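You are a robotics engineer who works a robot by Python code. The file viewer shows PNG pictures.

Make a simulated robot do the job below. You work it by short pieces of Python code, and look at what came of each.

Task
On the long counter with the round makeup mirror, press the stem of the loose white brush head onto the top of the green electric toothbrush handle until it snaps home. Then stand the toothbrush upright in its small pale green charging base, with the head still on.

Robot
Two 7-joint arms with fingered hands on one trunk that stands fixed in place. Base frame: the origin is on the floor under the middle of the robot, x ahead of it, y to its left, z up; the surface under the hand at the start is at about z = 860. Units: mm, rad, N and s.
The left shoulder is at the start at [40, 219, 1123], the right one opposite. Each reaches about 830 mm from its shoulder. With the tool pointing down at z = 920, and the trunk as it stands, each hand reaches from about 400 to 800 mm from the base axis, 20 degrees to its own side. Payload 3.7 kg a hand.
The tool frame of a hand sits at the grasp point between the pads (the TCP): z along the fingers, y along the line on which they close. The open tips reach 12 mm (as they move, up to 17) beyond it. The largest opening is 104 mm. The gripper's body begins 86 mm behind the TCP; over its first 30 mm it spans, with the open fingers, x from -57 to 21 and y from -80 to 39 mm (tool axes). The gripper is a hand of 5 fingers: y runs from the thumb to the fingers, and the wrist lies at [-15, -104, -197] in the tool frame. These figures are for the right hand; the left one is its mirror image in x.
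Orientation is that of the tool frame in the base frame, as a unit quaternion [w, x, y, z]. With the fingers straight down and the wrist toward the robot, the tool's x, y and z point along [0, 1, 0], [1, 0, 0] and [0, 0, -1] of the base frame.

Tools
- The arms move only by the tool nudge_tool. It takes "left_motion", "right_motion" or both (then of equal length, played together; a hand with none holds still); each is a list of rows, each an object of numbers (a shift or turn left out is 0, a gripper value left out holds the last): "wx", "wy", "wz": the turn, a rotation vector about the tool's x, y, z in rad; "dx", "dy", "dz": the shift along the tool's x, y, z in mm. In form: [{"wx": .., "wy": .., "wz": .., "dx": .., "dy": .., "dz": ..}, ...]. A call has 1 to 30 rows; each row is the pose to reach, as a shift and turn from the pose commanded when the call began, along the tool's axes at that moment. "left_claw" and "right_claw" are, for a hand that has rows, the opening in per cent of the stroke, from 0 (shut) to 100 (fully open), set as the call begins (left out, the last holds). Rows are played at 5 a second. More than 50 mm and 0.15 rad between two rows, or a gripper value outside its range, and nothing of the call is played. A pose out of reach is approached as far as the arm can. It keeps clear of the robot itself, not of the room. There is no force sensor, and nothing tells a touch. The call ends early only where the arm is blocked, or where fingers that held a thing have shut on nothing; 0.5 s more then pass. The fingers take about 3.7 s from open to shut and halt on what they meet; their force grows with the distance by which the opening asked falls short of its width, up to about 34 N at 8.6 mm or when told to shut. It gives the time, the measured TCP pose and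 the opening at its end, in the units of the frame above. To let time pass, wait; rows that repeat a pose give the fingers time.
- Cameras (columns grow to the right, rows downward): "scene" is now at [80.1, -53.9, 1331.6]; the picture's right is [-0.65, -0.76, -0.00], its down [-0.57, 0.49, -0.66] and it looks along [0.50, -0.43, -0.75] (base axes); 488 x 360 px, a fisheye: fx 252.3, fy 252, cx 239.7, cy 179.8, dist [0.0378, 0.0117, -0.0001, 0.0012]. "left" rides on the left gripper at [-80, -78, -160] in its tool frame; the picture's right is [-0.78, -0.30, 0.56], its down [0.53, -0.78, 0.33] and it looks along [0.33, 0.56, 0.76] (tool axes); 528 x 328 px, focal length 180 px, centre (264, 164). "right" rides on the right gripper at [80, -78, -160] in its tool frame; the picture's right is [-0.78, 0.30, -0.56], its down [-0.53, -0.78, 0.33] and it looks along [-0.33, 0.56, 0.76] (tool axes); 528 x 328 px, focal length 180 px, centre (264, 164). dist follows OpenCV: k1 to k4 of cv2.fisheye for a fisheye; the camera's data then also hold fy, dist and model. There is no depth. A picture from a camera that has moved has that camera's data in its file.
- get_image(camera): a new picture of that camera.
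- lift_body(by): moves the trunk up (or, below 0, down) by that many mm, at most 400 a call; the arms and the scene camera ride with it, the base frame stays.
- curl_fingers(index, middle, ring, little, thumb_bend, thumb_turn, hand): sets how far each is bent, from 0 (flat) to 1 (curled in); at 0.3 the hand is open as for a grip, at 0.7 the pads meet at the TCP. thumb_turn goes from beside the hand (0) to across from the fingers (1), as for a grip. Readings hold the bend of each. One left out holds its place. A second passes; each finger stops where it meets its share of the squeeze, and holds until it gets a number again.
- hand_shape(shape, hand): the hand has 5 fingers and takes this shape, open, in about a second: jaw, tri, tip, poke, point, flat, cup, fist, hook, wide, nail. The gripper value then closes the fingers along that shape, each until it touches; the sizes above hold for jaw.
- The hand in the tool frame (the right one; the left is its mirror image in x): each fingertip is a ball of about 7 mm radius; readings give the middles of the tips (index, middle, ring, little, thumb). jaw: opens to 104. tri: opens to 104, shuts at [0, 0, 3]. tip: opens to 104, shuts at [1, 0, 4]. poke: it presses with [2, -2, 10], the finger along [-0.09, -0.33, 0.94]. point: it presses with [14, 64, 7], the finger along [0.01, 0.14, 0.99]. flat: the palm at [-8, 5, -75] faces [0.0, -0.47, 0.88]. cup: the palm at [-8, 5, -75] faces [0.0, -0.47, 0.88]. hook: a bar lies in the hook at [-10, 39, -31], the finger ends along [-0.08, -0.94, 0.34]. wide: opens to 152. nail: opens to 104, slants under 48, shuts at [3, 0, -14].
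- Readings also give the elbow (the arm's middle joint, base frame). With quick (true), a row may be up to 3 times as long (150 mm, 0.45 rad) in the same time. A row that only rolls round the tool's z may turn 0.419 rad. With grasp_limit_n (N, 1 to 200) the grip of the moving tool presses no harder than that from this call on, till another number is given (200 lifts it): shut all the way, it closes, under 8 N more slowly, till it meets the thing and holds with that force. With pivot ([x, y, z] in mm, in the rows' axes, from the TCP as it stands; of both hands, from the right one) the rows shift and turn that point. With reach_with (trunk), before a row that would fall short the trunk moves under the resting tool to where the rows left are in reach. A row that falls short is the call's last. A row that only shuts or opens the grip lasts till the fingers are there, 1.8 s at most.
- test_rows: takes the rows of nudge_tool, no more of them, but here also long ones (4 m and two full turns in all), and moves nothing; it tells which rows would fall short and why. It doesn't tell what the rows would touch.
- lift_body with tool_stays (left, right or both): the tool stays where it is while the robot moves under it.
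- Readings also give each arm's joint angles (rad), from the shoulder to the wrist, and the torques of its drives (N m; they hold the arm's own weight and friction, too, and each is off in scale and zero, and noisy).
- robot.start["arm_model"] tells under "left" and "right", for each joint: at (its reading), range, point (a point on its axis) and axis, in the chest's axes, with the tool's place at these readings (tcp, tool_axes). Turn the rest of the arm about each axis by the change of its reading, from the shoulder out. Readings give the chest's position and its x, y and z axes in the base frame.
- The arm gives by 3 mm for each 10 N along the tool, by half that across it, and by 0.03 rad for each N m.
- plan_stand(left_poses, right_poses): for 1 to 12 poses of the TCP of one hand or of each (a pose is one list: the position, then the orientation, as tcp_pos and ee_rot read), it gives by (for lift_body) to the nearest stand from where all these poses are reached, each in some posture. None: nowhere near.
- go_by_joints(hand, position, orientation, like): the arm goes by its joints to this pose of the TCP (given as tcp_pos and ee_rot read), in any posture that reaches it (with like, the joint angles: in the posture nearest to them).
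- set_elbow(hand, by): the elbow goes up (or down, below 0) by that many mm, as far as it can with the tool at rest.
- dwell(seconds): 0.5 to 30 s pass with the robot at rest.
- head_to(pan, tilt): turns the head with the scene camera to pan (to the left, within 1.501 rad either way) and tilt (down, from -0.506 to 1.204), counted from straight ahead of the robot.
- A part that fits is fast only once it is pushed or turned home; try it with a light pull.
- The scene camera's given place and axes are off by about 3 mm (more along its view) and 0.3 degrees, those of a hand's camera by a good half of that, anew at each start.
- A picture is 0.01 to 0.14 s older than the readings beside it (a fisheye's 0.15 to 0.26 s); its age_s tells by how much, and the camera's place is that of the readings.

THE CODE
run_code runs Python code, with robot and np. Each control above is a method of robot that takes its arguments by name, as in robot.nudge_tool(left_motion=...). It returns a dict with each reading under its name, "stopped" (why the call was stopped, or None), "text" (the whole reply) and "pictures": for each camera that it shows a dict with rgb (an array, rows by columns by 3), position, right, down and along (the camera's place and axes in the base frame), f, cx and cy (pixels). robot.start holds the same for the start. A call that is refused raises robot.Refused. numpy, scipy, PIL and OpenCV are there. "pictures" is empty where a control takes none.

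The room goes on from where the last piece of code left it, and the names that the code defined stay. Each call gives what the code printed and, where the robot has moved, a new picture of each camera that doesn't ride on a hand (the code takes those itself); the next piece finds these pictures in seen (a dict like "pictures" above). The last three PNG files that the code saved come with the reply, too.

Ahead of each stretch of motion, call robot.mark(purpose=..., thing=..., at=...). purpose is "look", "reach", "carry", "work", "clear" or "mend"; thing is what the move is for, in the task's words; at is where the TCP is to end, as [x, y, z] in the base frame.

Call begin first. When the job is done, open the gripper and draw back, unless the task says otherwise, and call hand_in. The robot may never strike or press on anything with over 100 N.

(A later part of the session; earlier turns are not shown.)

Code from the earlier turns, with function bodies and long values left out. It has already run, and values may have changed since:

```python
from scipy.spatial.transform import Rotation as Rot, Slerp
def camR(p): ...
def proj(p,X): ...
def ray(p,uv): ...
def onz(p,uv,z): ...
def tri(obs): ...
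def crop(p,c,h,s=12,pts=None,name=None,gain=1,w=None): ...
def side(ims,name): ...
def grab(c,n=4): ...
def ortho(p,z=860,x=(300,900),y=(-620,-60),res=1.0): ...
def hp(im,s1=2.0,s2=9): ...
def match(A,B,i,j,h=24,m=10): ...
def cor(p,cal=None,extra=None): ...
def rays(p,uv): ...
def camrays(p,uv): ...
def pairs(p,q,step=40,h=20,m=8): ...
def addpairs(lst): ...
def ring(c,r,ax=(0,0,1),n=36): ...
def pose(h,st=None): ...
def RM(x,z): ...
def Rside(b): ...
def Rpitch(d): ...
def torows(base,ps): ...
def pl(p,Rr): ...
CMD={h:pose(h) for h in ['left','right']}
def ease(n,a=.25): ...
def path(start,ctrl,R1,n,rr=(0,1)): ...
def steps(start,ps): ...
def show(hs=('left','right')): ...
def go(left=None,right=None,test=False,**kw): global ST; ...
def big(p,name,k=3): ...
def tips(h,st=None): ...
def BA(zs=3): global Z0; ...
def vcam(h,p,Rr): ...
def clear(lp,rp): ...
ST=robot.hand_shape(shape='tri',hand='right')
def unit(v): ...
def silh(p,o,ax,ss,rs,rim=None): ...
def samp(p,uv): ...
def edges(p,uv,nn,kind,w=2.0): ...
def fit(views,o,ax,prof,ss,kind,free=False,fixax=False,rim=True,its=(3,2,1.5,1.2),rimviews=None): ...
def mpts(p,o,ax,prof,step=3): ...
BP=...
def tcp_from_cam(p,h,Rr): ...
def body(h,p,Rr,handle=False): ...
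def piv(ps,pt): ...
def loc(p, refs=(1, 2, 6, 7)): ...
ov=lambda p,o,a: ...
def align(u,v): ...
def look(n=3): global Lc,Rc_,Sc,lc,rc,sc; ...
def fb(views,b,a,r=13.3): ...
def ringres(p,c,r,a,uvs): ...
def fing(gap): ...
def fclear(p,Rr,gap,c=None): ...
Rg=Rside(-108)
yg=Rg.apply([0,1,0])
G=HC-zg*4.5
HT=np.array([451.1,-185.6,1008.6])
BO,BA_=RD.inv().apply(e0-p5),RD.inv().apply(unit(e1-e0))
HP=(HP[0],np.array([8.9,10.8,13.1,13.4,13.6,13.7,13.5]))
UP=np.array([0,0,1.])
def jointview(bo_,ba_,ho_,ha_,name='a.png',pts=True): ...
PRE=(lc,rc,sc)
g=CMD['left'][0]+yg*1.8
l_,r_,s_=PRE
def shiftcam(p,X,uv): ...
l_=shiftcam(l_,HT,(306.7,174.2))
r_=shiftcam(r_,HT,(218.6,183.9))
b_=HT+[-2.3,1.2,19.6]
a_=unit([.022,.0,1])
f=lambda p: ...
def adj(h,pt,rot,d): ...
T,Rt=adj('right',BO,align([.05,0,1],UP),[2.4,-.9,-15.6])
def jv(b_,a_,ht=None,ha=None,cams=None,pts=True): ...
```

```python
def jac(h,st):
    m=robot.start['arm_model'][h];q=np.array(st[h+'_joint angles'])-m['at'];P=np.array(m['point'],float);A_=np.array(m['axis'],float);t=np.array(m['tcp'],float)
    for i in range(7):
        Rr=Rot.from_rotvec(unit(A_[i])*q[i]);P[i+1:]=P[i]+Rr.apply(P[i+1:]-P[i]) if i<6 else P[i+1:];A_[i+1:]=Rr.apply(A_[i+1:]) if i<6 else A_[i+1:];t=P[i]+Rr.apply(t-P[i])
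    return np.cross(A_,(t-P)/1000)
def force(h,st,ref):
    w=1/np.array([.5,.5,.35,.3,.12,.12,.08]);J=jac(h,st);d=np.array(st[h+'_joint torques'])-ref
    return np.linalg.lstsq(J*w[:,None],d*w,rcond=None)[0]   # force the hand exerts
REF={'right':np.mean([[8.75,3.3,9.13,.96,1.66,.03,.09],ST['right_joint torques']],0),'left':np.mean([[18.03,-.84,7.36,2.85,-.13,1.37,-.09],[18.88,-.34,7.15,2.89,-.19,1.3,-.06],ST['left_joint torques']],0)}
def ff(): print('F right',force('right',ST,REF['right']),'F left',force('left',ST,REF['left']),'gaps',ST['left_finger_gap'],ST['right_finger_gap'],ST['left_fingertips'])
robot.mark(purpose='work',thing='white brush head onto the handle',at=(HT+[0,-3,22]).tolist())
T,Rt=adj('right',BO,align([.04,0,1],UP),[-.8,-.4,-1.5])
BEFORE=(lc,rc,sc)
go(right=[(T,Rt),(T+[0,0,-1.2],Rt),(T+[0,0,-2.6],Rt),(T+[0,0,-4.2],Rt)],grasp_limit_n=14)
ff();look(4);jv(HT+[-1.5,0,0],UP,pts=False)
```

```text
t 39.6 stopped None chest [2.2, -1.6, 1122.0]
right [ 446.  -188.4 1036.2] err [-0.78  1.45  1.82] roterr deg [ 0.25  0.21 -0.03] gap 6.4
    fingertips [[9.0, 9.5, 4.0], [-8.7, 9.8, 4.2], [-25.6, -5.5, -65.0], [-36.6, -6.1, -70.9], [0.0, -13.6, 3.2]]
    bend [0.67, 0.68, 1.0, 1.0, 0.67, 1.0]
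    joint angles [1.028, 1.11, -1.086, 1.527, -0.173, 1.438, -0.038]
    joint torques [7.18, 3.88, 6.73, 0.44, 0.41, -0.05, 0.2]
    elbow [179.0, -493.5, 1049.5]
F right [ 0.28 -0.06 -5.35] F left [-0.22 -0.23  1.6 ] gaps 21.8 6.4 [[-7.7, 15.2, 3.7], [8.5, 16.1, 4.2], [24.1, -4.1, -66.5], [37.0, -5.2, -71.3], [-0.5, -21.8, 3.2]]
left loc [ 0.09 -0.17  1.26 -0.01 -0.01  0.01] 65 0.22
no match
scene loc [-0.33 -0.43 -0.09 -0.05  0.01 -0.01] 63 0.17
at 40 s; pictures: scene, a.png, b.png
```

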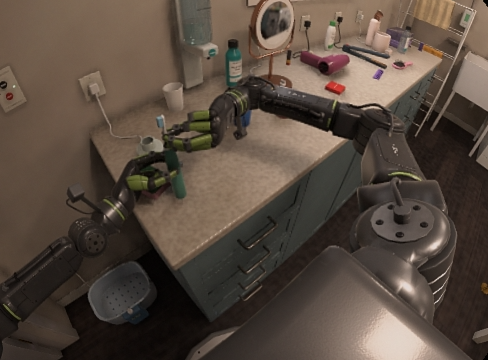

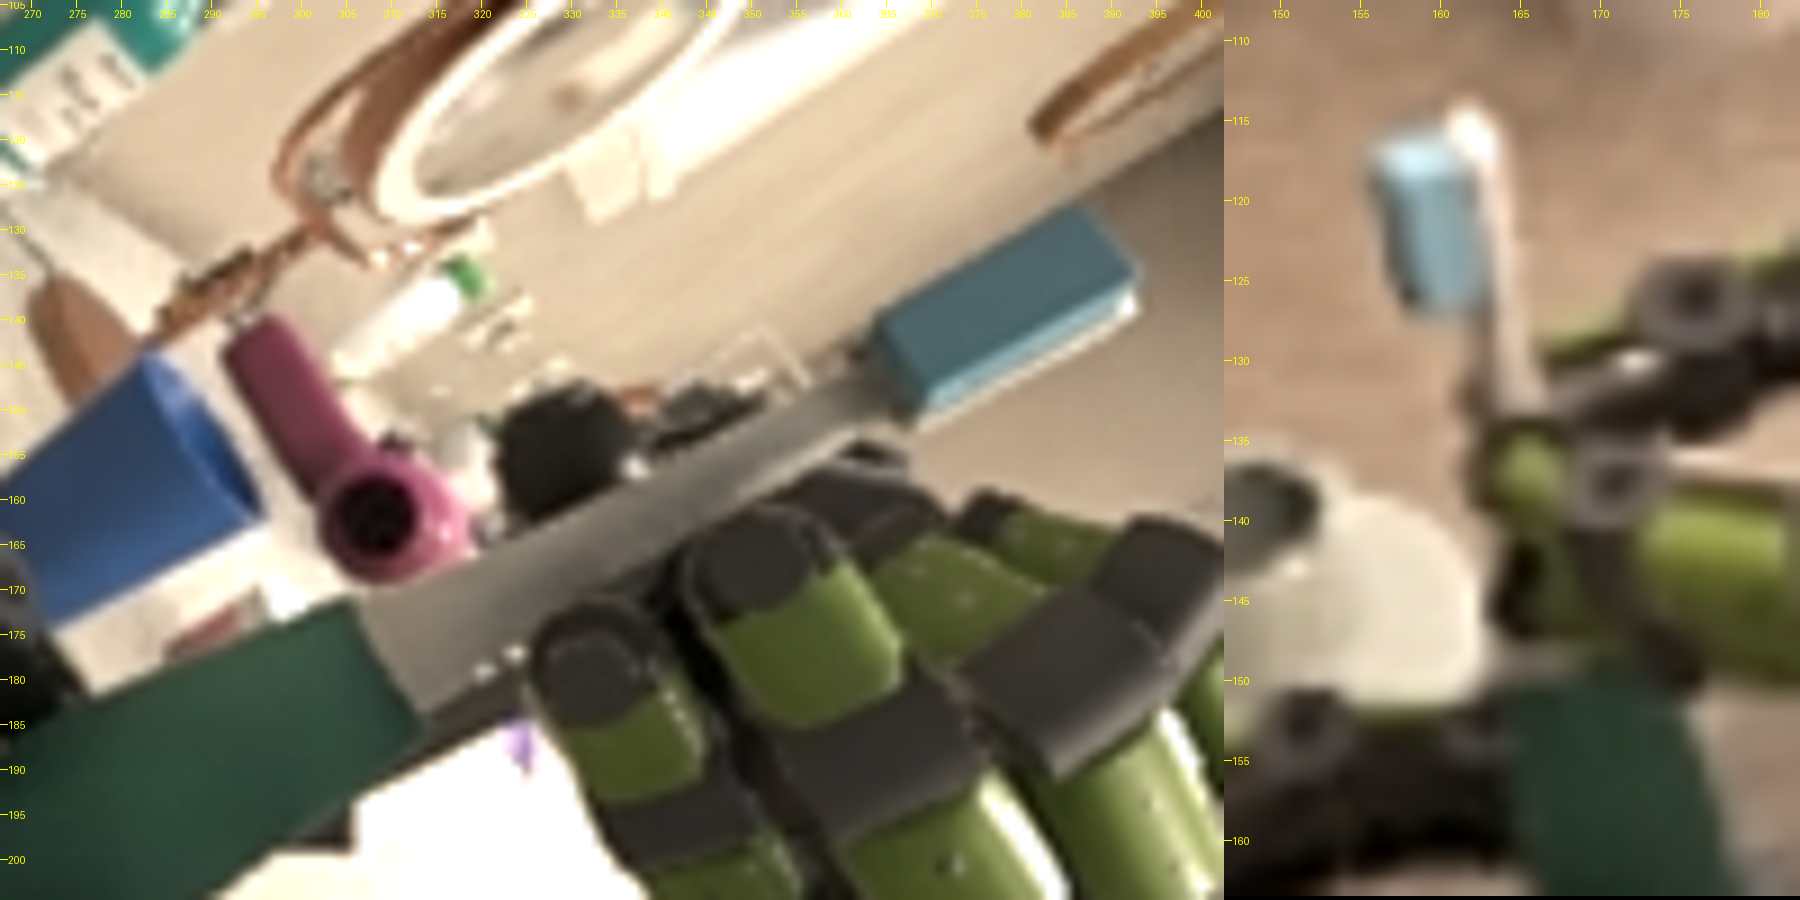

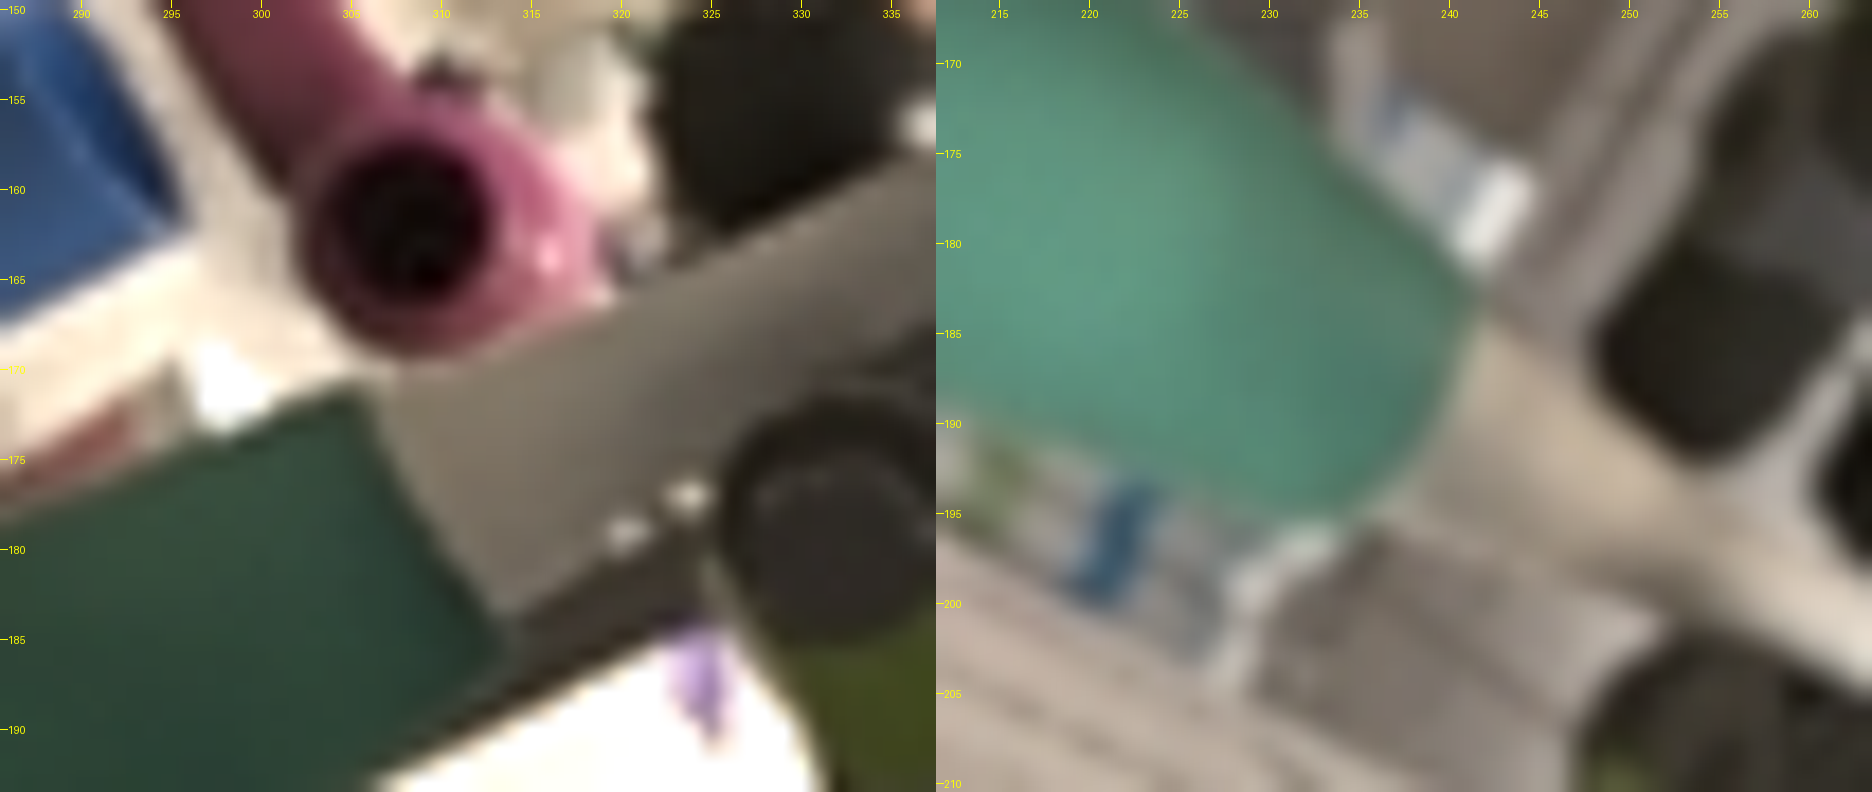

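```python
o,a,_=fit([lc,rc,sc],HT+[-1.5,0,0],-UP,HP,np.arange(2,147,2.),'green',its=(3,2,1.5),rim=False)
o=o+a*(o[2]-1008.3)
jv(o,-a,o,a)
```

```text
fit o [ 449.29 -185.28 1008.22] ax [  2.12   0.37 -99.98] r [ 8.9 10.8 13.1 13.4 13.6 13.7 13.5] n [47, 68, 84] mad 0.32
at 40 s; pictures: a.png, b.png
```

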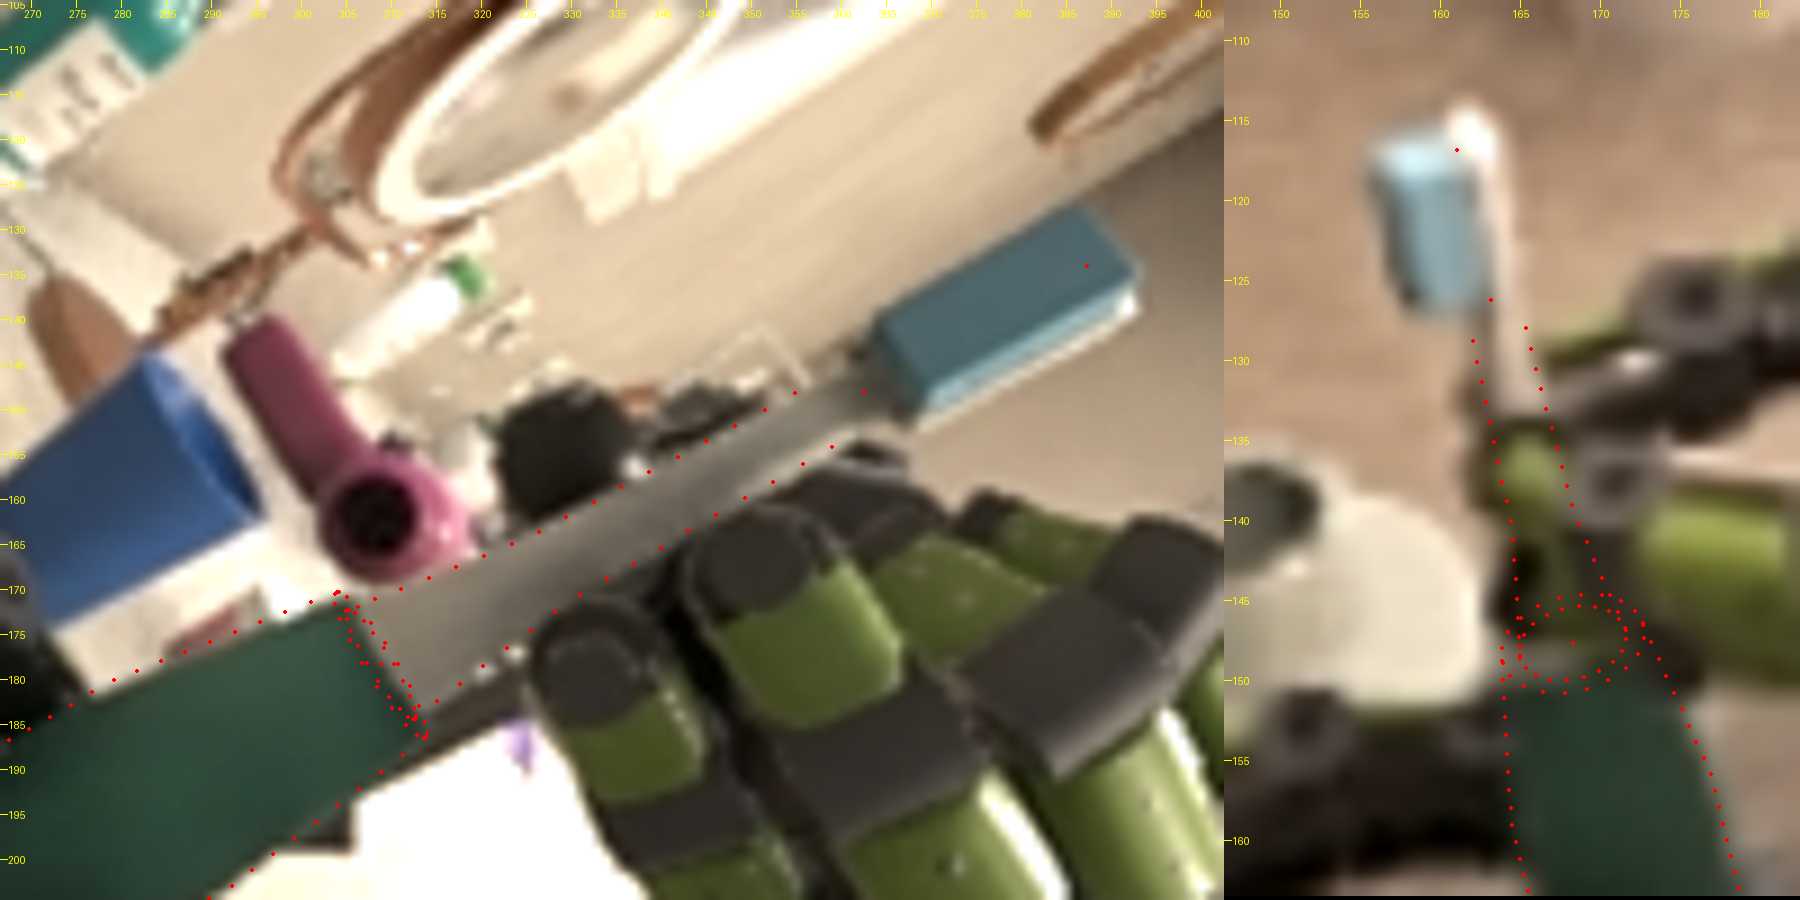

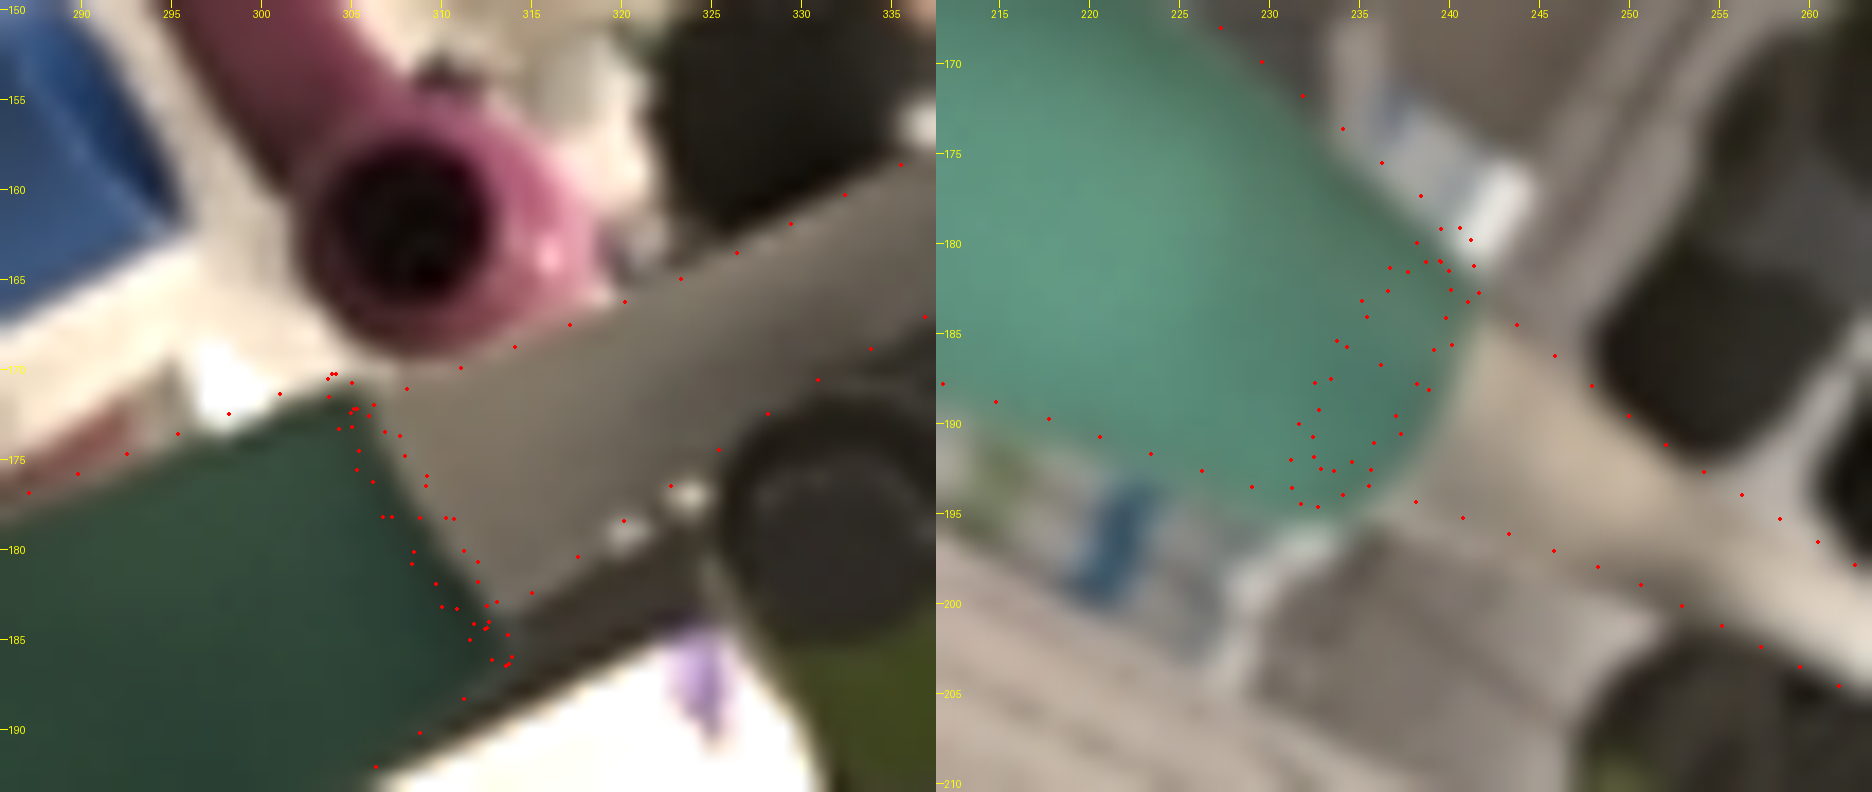

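```python
C1=(lc,rc,sc)
T,Rt=CMD['right']
go(right=[(T+[0,.1*k,-1.0*k],Rt) for k in (1,2,3,4)])
ff();look(4);jv(o,-a,o,a)
```

```text
t 40.8 stopped None chest [1.4, -0.6, 1122.6]
right [ 446.4 -186.3 1034.7] err [-0.38  3.15  4.32] roterr deg [ 0.44 -0.24 -0.11] gap 5.2
    fingertips [[8.5, 8.2, 4.1], [-8.7, 9.8, 4.2], [-25.6, -5.5, -65.0], [-36.6, -6.1, -70.9], [0.0, -12.4, 3.2]]
    bend [0.68, 0.67, 1.0, 1.0, 0.67, 1.0]
    joint angles [1.025, 1.107, -1.084, 1.525, -0.175, 1.438, -0.047]
    joint torques [5.55, 4.0, 3.22, -0.03, -1.76, -0.14, 0.53]
    elbow [181.5, -496.0, 1050.3]
F right [  0.34   0.67 -14.48] F left [-0.71 -0.16  2.47] gaps 21.9 5.2 [[-9.0, 15.0, 4.4], [8.5, 16.1, 4.2], [24.1, -4.1, -66.5], [37.0, -5.2, -71.3], [-0.5, -21.8, 3.2]]
left loc [-0.02 -0.24  1.29 -0.01 -0.01 -0.01] 65 0.17
no match
scene loc [ 0.1  -0.77 -0.33 -0.08 -0.01  0.  ] 68 0.18
at 41 s; pictures: scene, a.png, b.png
```

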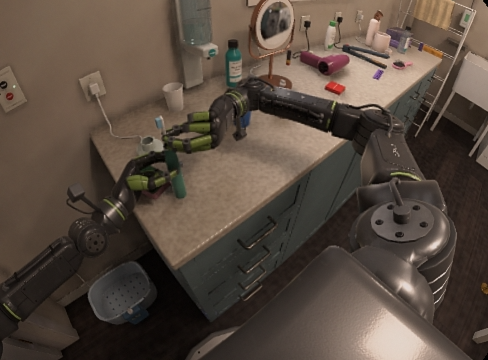

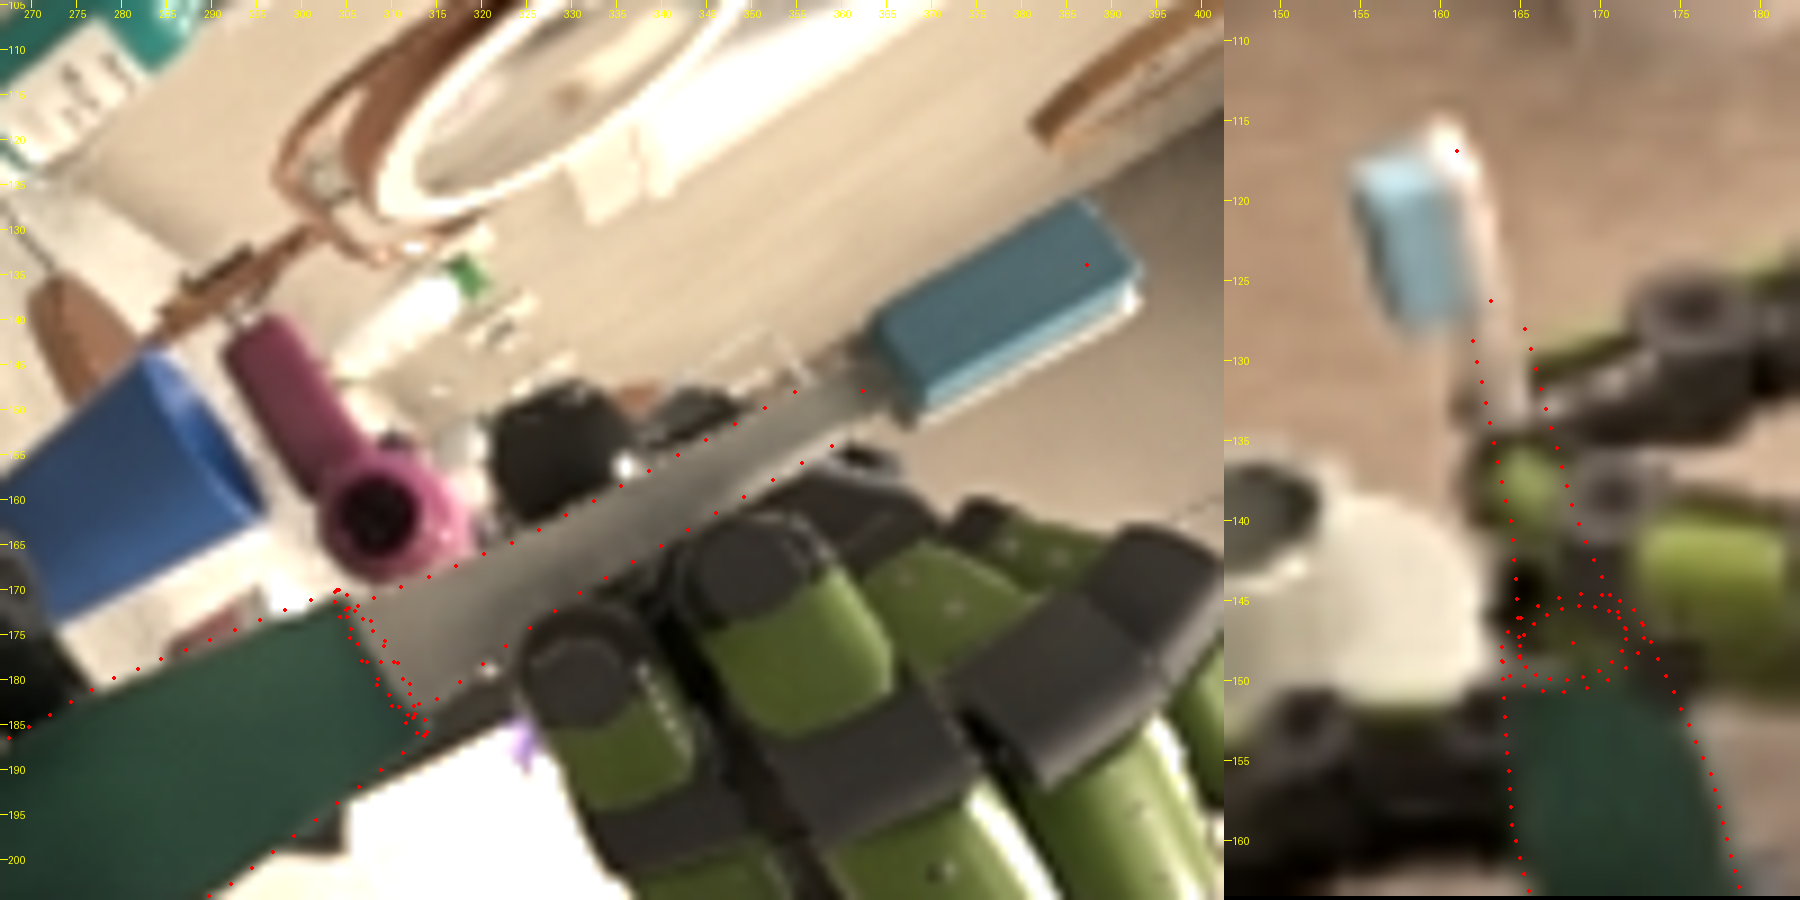

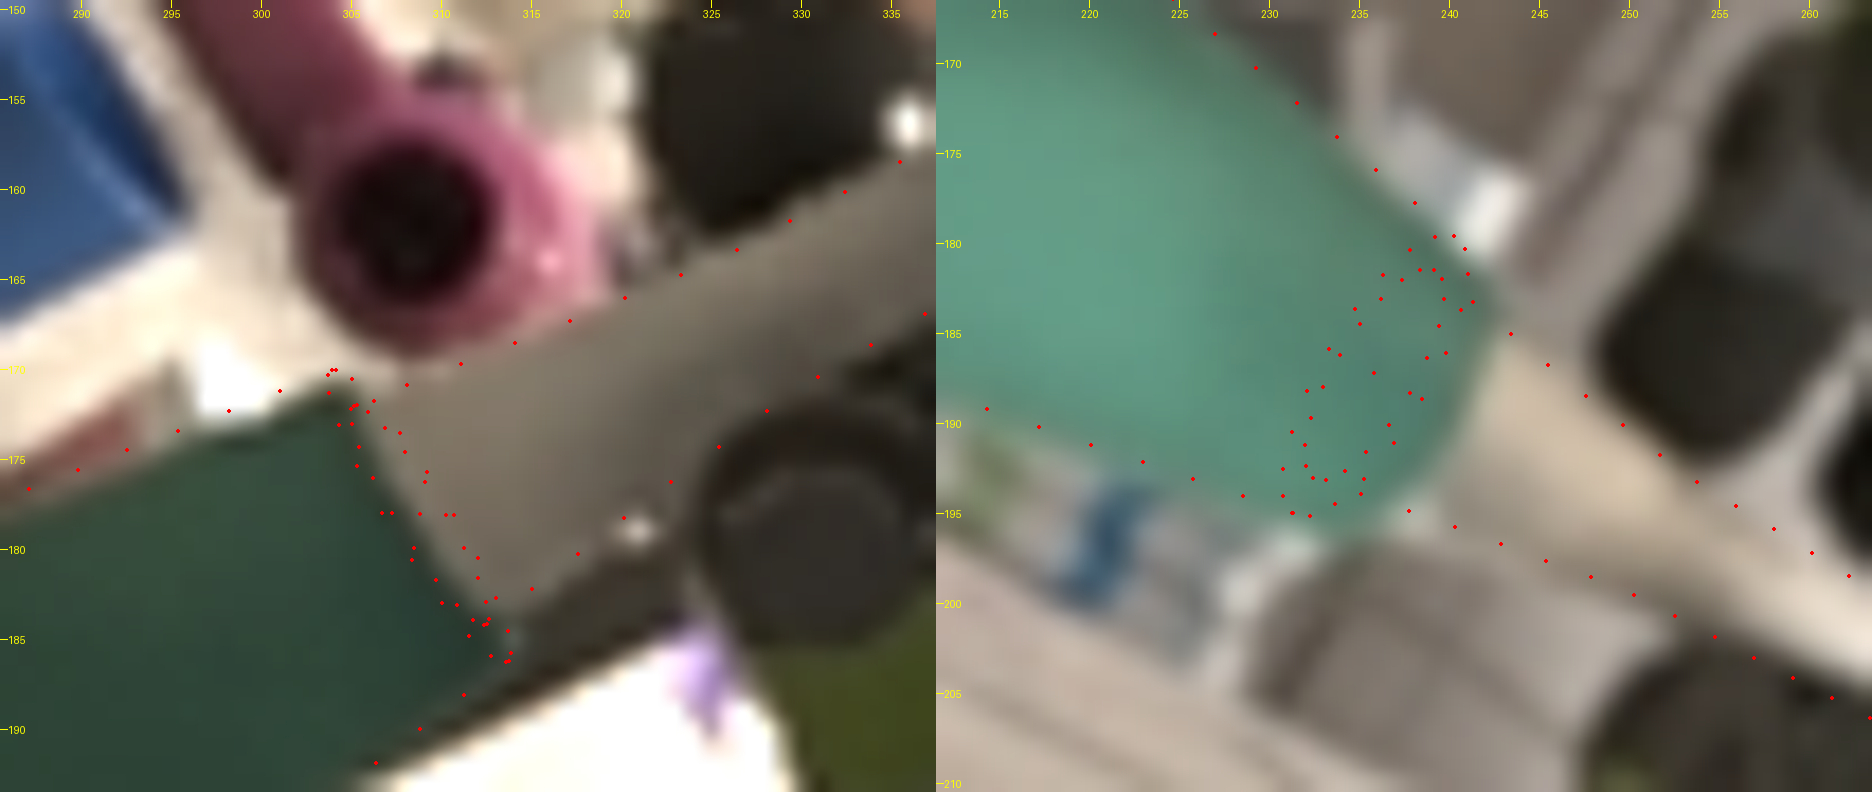

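```python
C2=(lc,rc,sc)
T,Rt=CMD['right']
go(right=[(T+[0,0,z],Rt) for z in (-1,-2,-2,1.5,5,7)])
ff();look(4);jv(o,-a,o,a)
```

```text
t 42.4 stopped None chest [3.2, -1.4, 1123.0]
right [ 446.2 -188.  1037.4] err [-0.58  1.45  0.02] roterr deg [-0.25  0.08 -0.04] gap 5.2
    fingertips [[8.1, 9.7, 5.9], [-8.7, 9.8, 4.2], [-25.6, -5.5, -65.0], [-36.6, -6.1, -70.9], [1.0, -12.0, 3.0]]
    bend [0.67, 0.67, 1.0, 1.0, 0.67, 1.0]
    joint angles [1.033, 1.11, -1.082, 1.529, -0.182, 1.436, -0.03]
    joint torques [8.93, 3.55, 8.27, 0.96, 1.28, -0.02, 0.16]
    elbow [179.5, -495.2, 1051.0]
F right [ 0.22  0.54 -1.34] F left [-1.8   3.35  2.53] gaps 22.1 5.2 [[-9.0, 15.0, 4.4], [8.5, 16.1, 4.2], [24.1, -4.1, -66.5], [37.0, -5.2, -71.3], [0.9, -22.5, 2.8]]
left loc [ 0.03 -0.3   1.31 -0.02 -0.01 -0.  ] 61 0.18
no match
scene loc [-0.1  -0.16 -0.1  -0.02 -0.01 -0.  ] 63 0.18
at 42 s; pictures: scene, a.png, b.png
```

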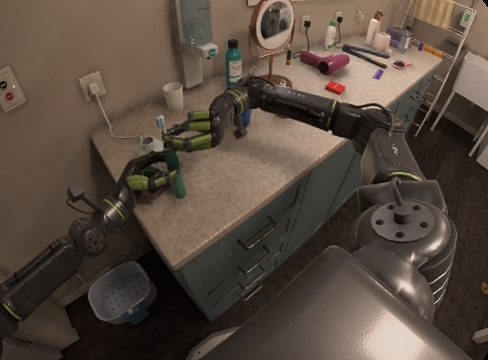

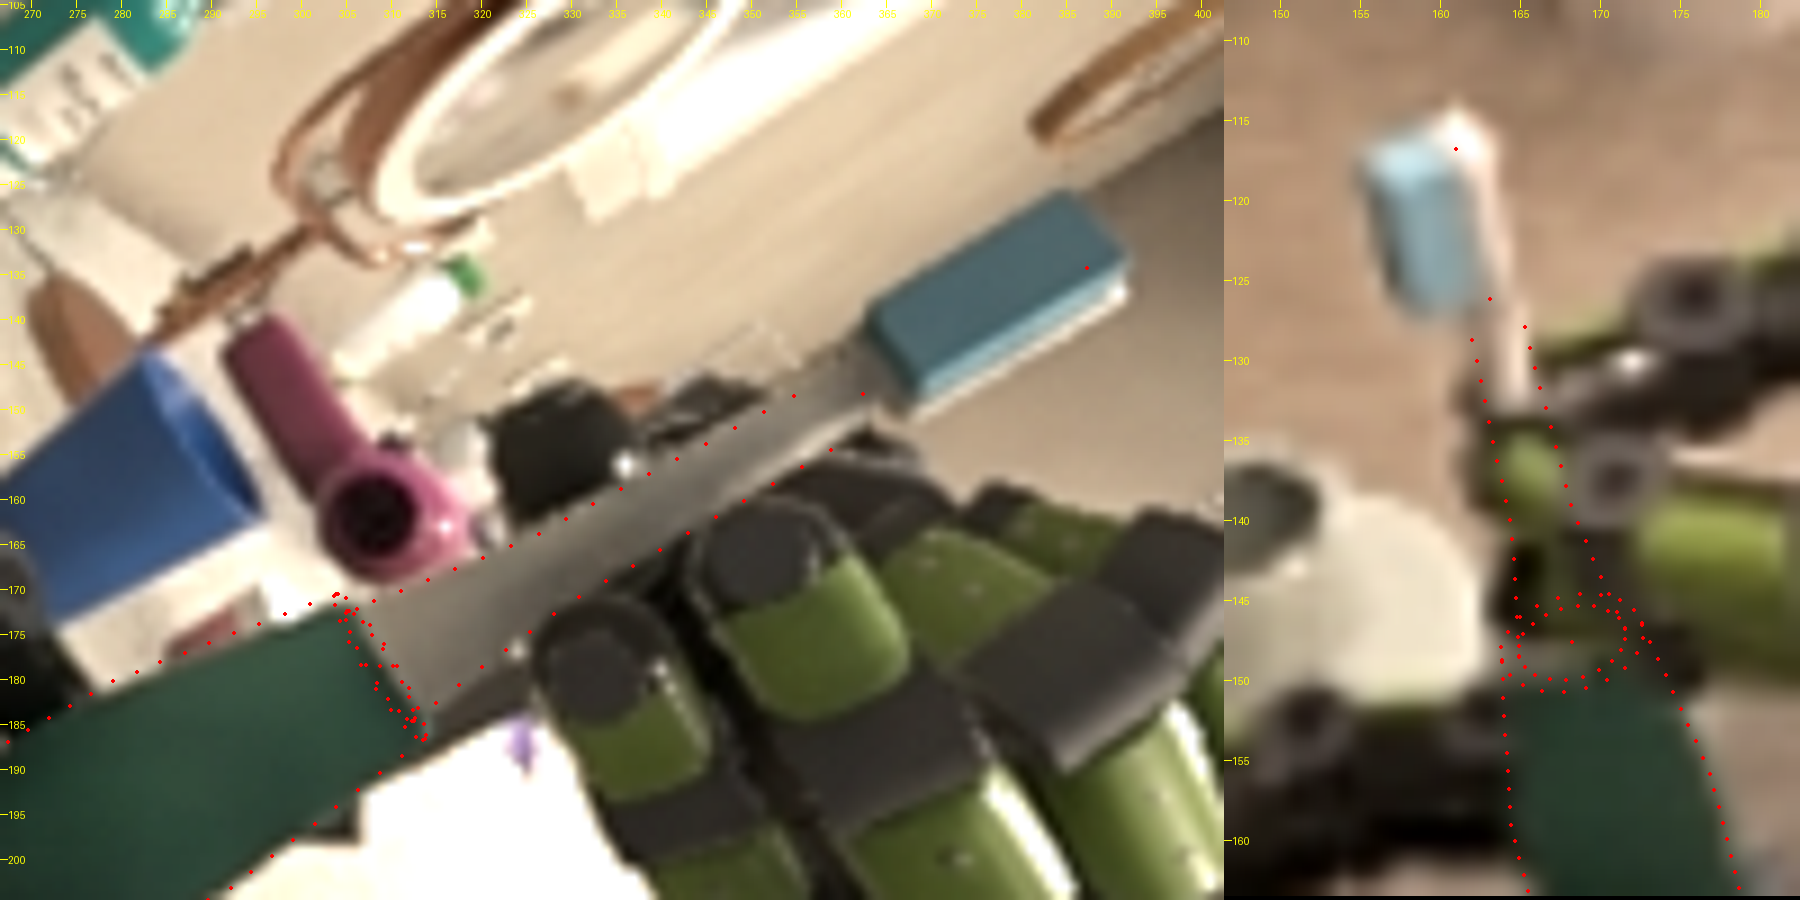

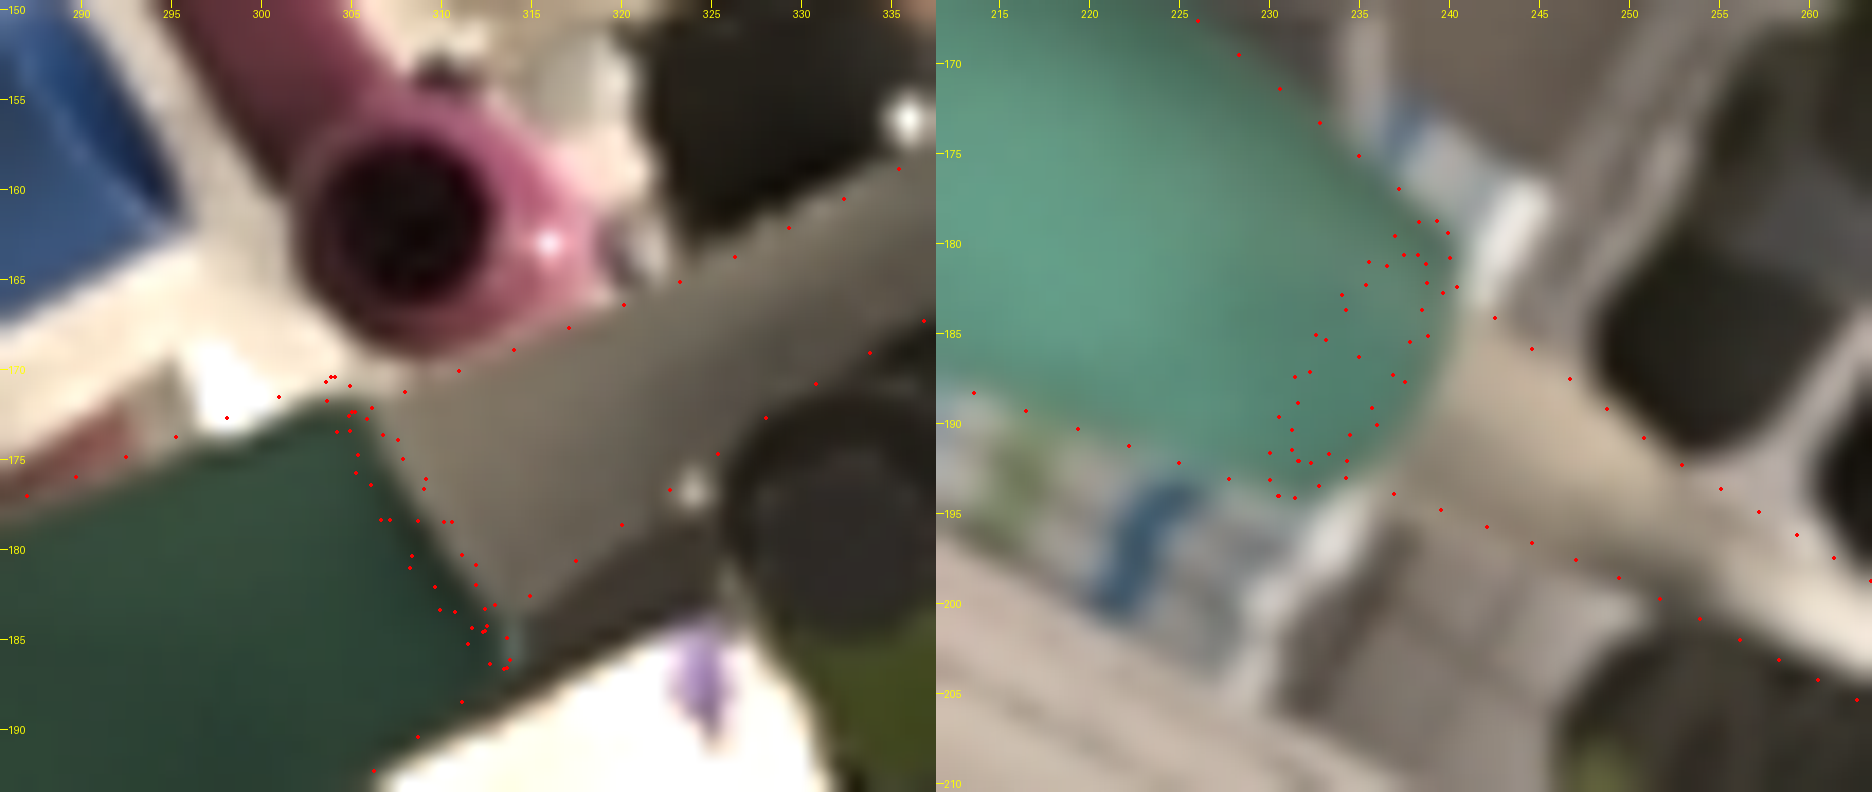

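```python
C3=(lc,rc,sc)
T,Rt=CMD['right']
go(right=[(T+[0,0,z],Rt) for z in (1.1,2.2)])
ff();look(4);jv(o,-a,o,a)
```

```text
t 43.1 stopped None chest [3.2, -1.3, 1123.0]
right [ 446.7 -188.  1039.6] err [-0.08  1.45  0.02] roterr deg [-0.11  0.17 -0.03] gap 5.2
    fingertips [[8.1, 9.7, 5.9], [-8.3, 10.5, 4.5], [-25.6, -5.5, -65.0], [-36.6, -6.1, -70.9], [1.0, -12.0, 3.0]]
    bend [0.67, 0.68, 1.0, 1.0, 0.67, 1.0]
    joint angles [1.037, 1.11, -1.08, 1.531, -0.18, 1.436, -0.026]
    joint torques [8.8, 3.47, 8.25, 0.92, 1.35, 0.02, 0.15]
    elbow [176.8, -494.9, 1053.5]
F right [ 0.1   0.46 -1.18] F left [-0.6   1.58  1.24] gaps 22.1 5.2 [[-9.0, 15.0, 4.4], [8.5, 16.1, 4.2], [24.1, -4.1, -66.5], [37.0, -5.2, -71.3], [0.9, -22.5, 2.8]]
left loc [ 0.1  -0.1   1.33  0.01 -0.02 -0.01] 63 0.14
no match
scene loc [-0.11 -0.11 -0.09 -0.02  0.01  0.  ] 62 0.18
at 43 s; pictures: scene, a.png, b.png
```

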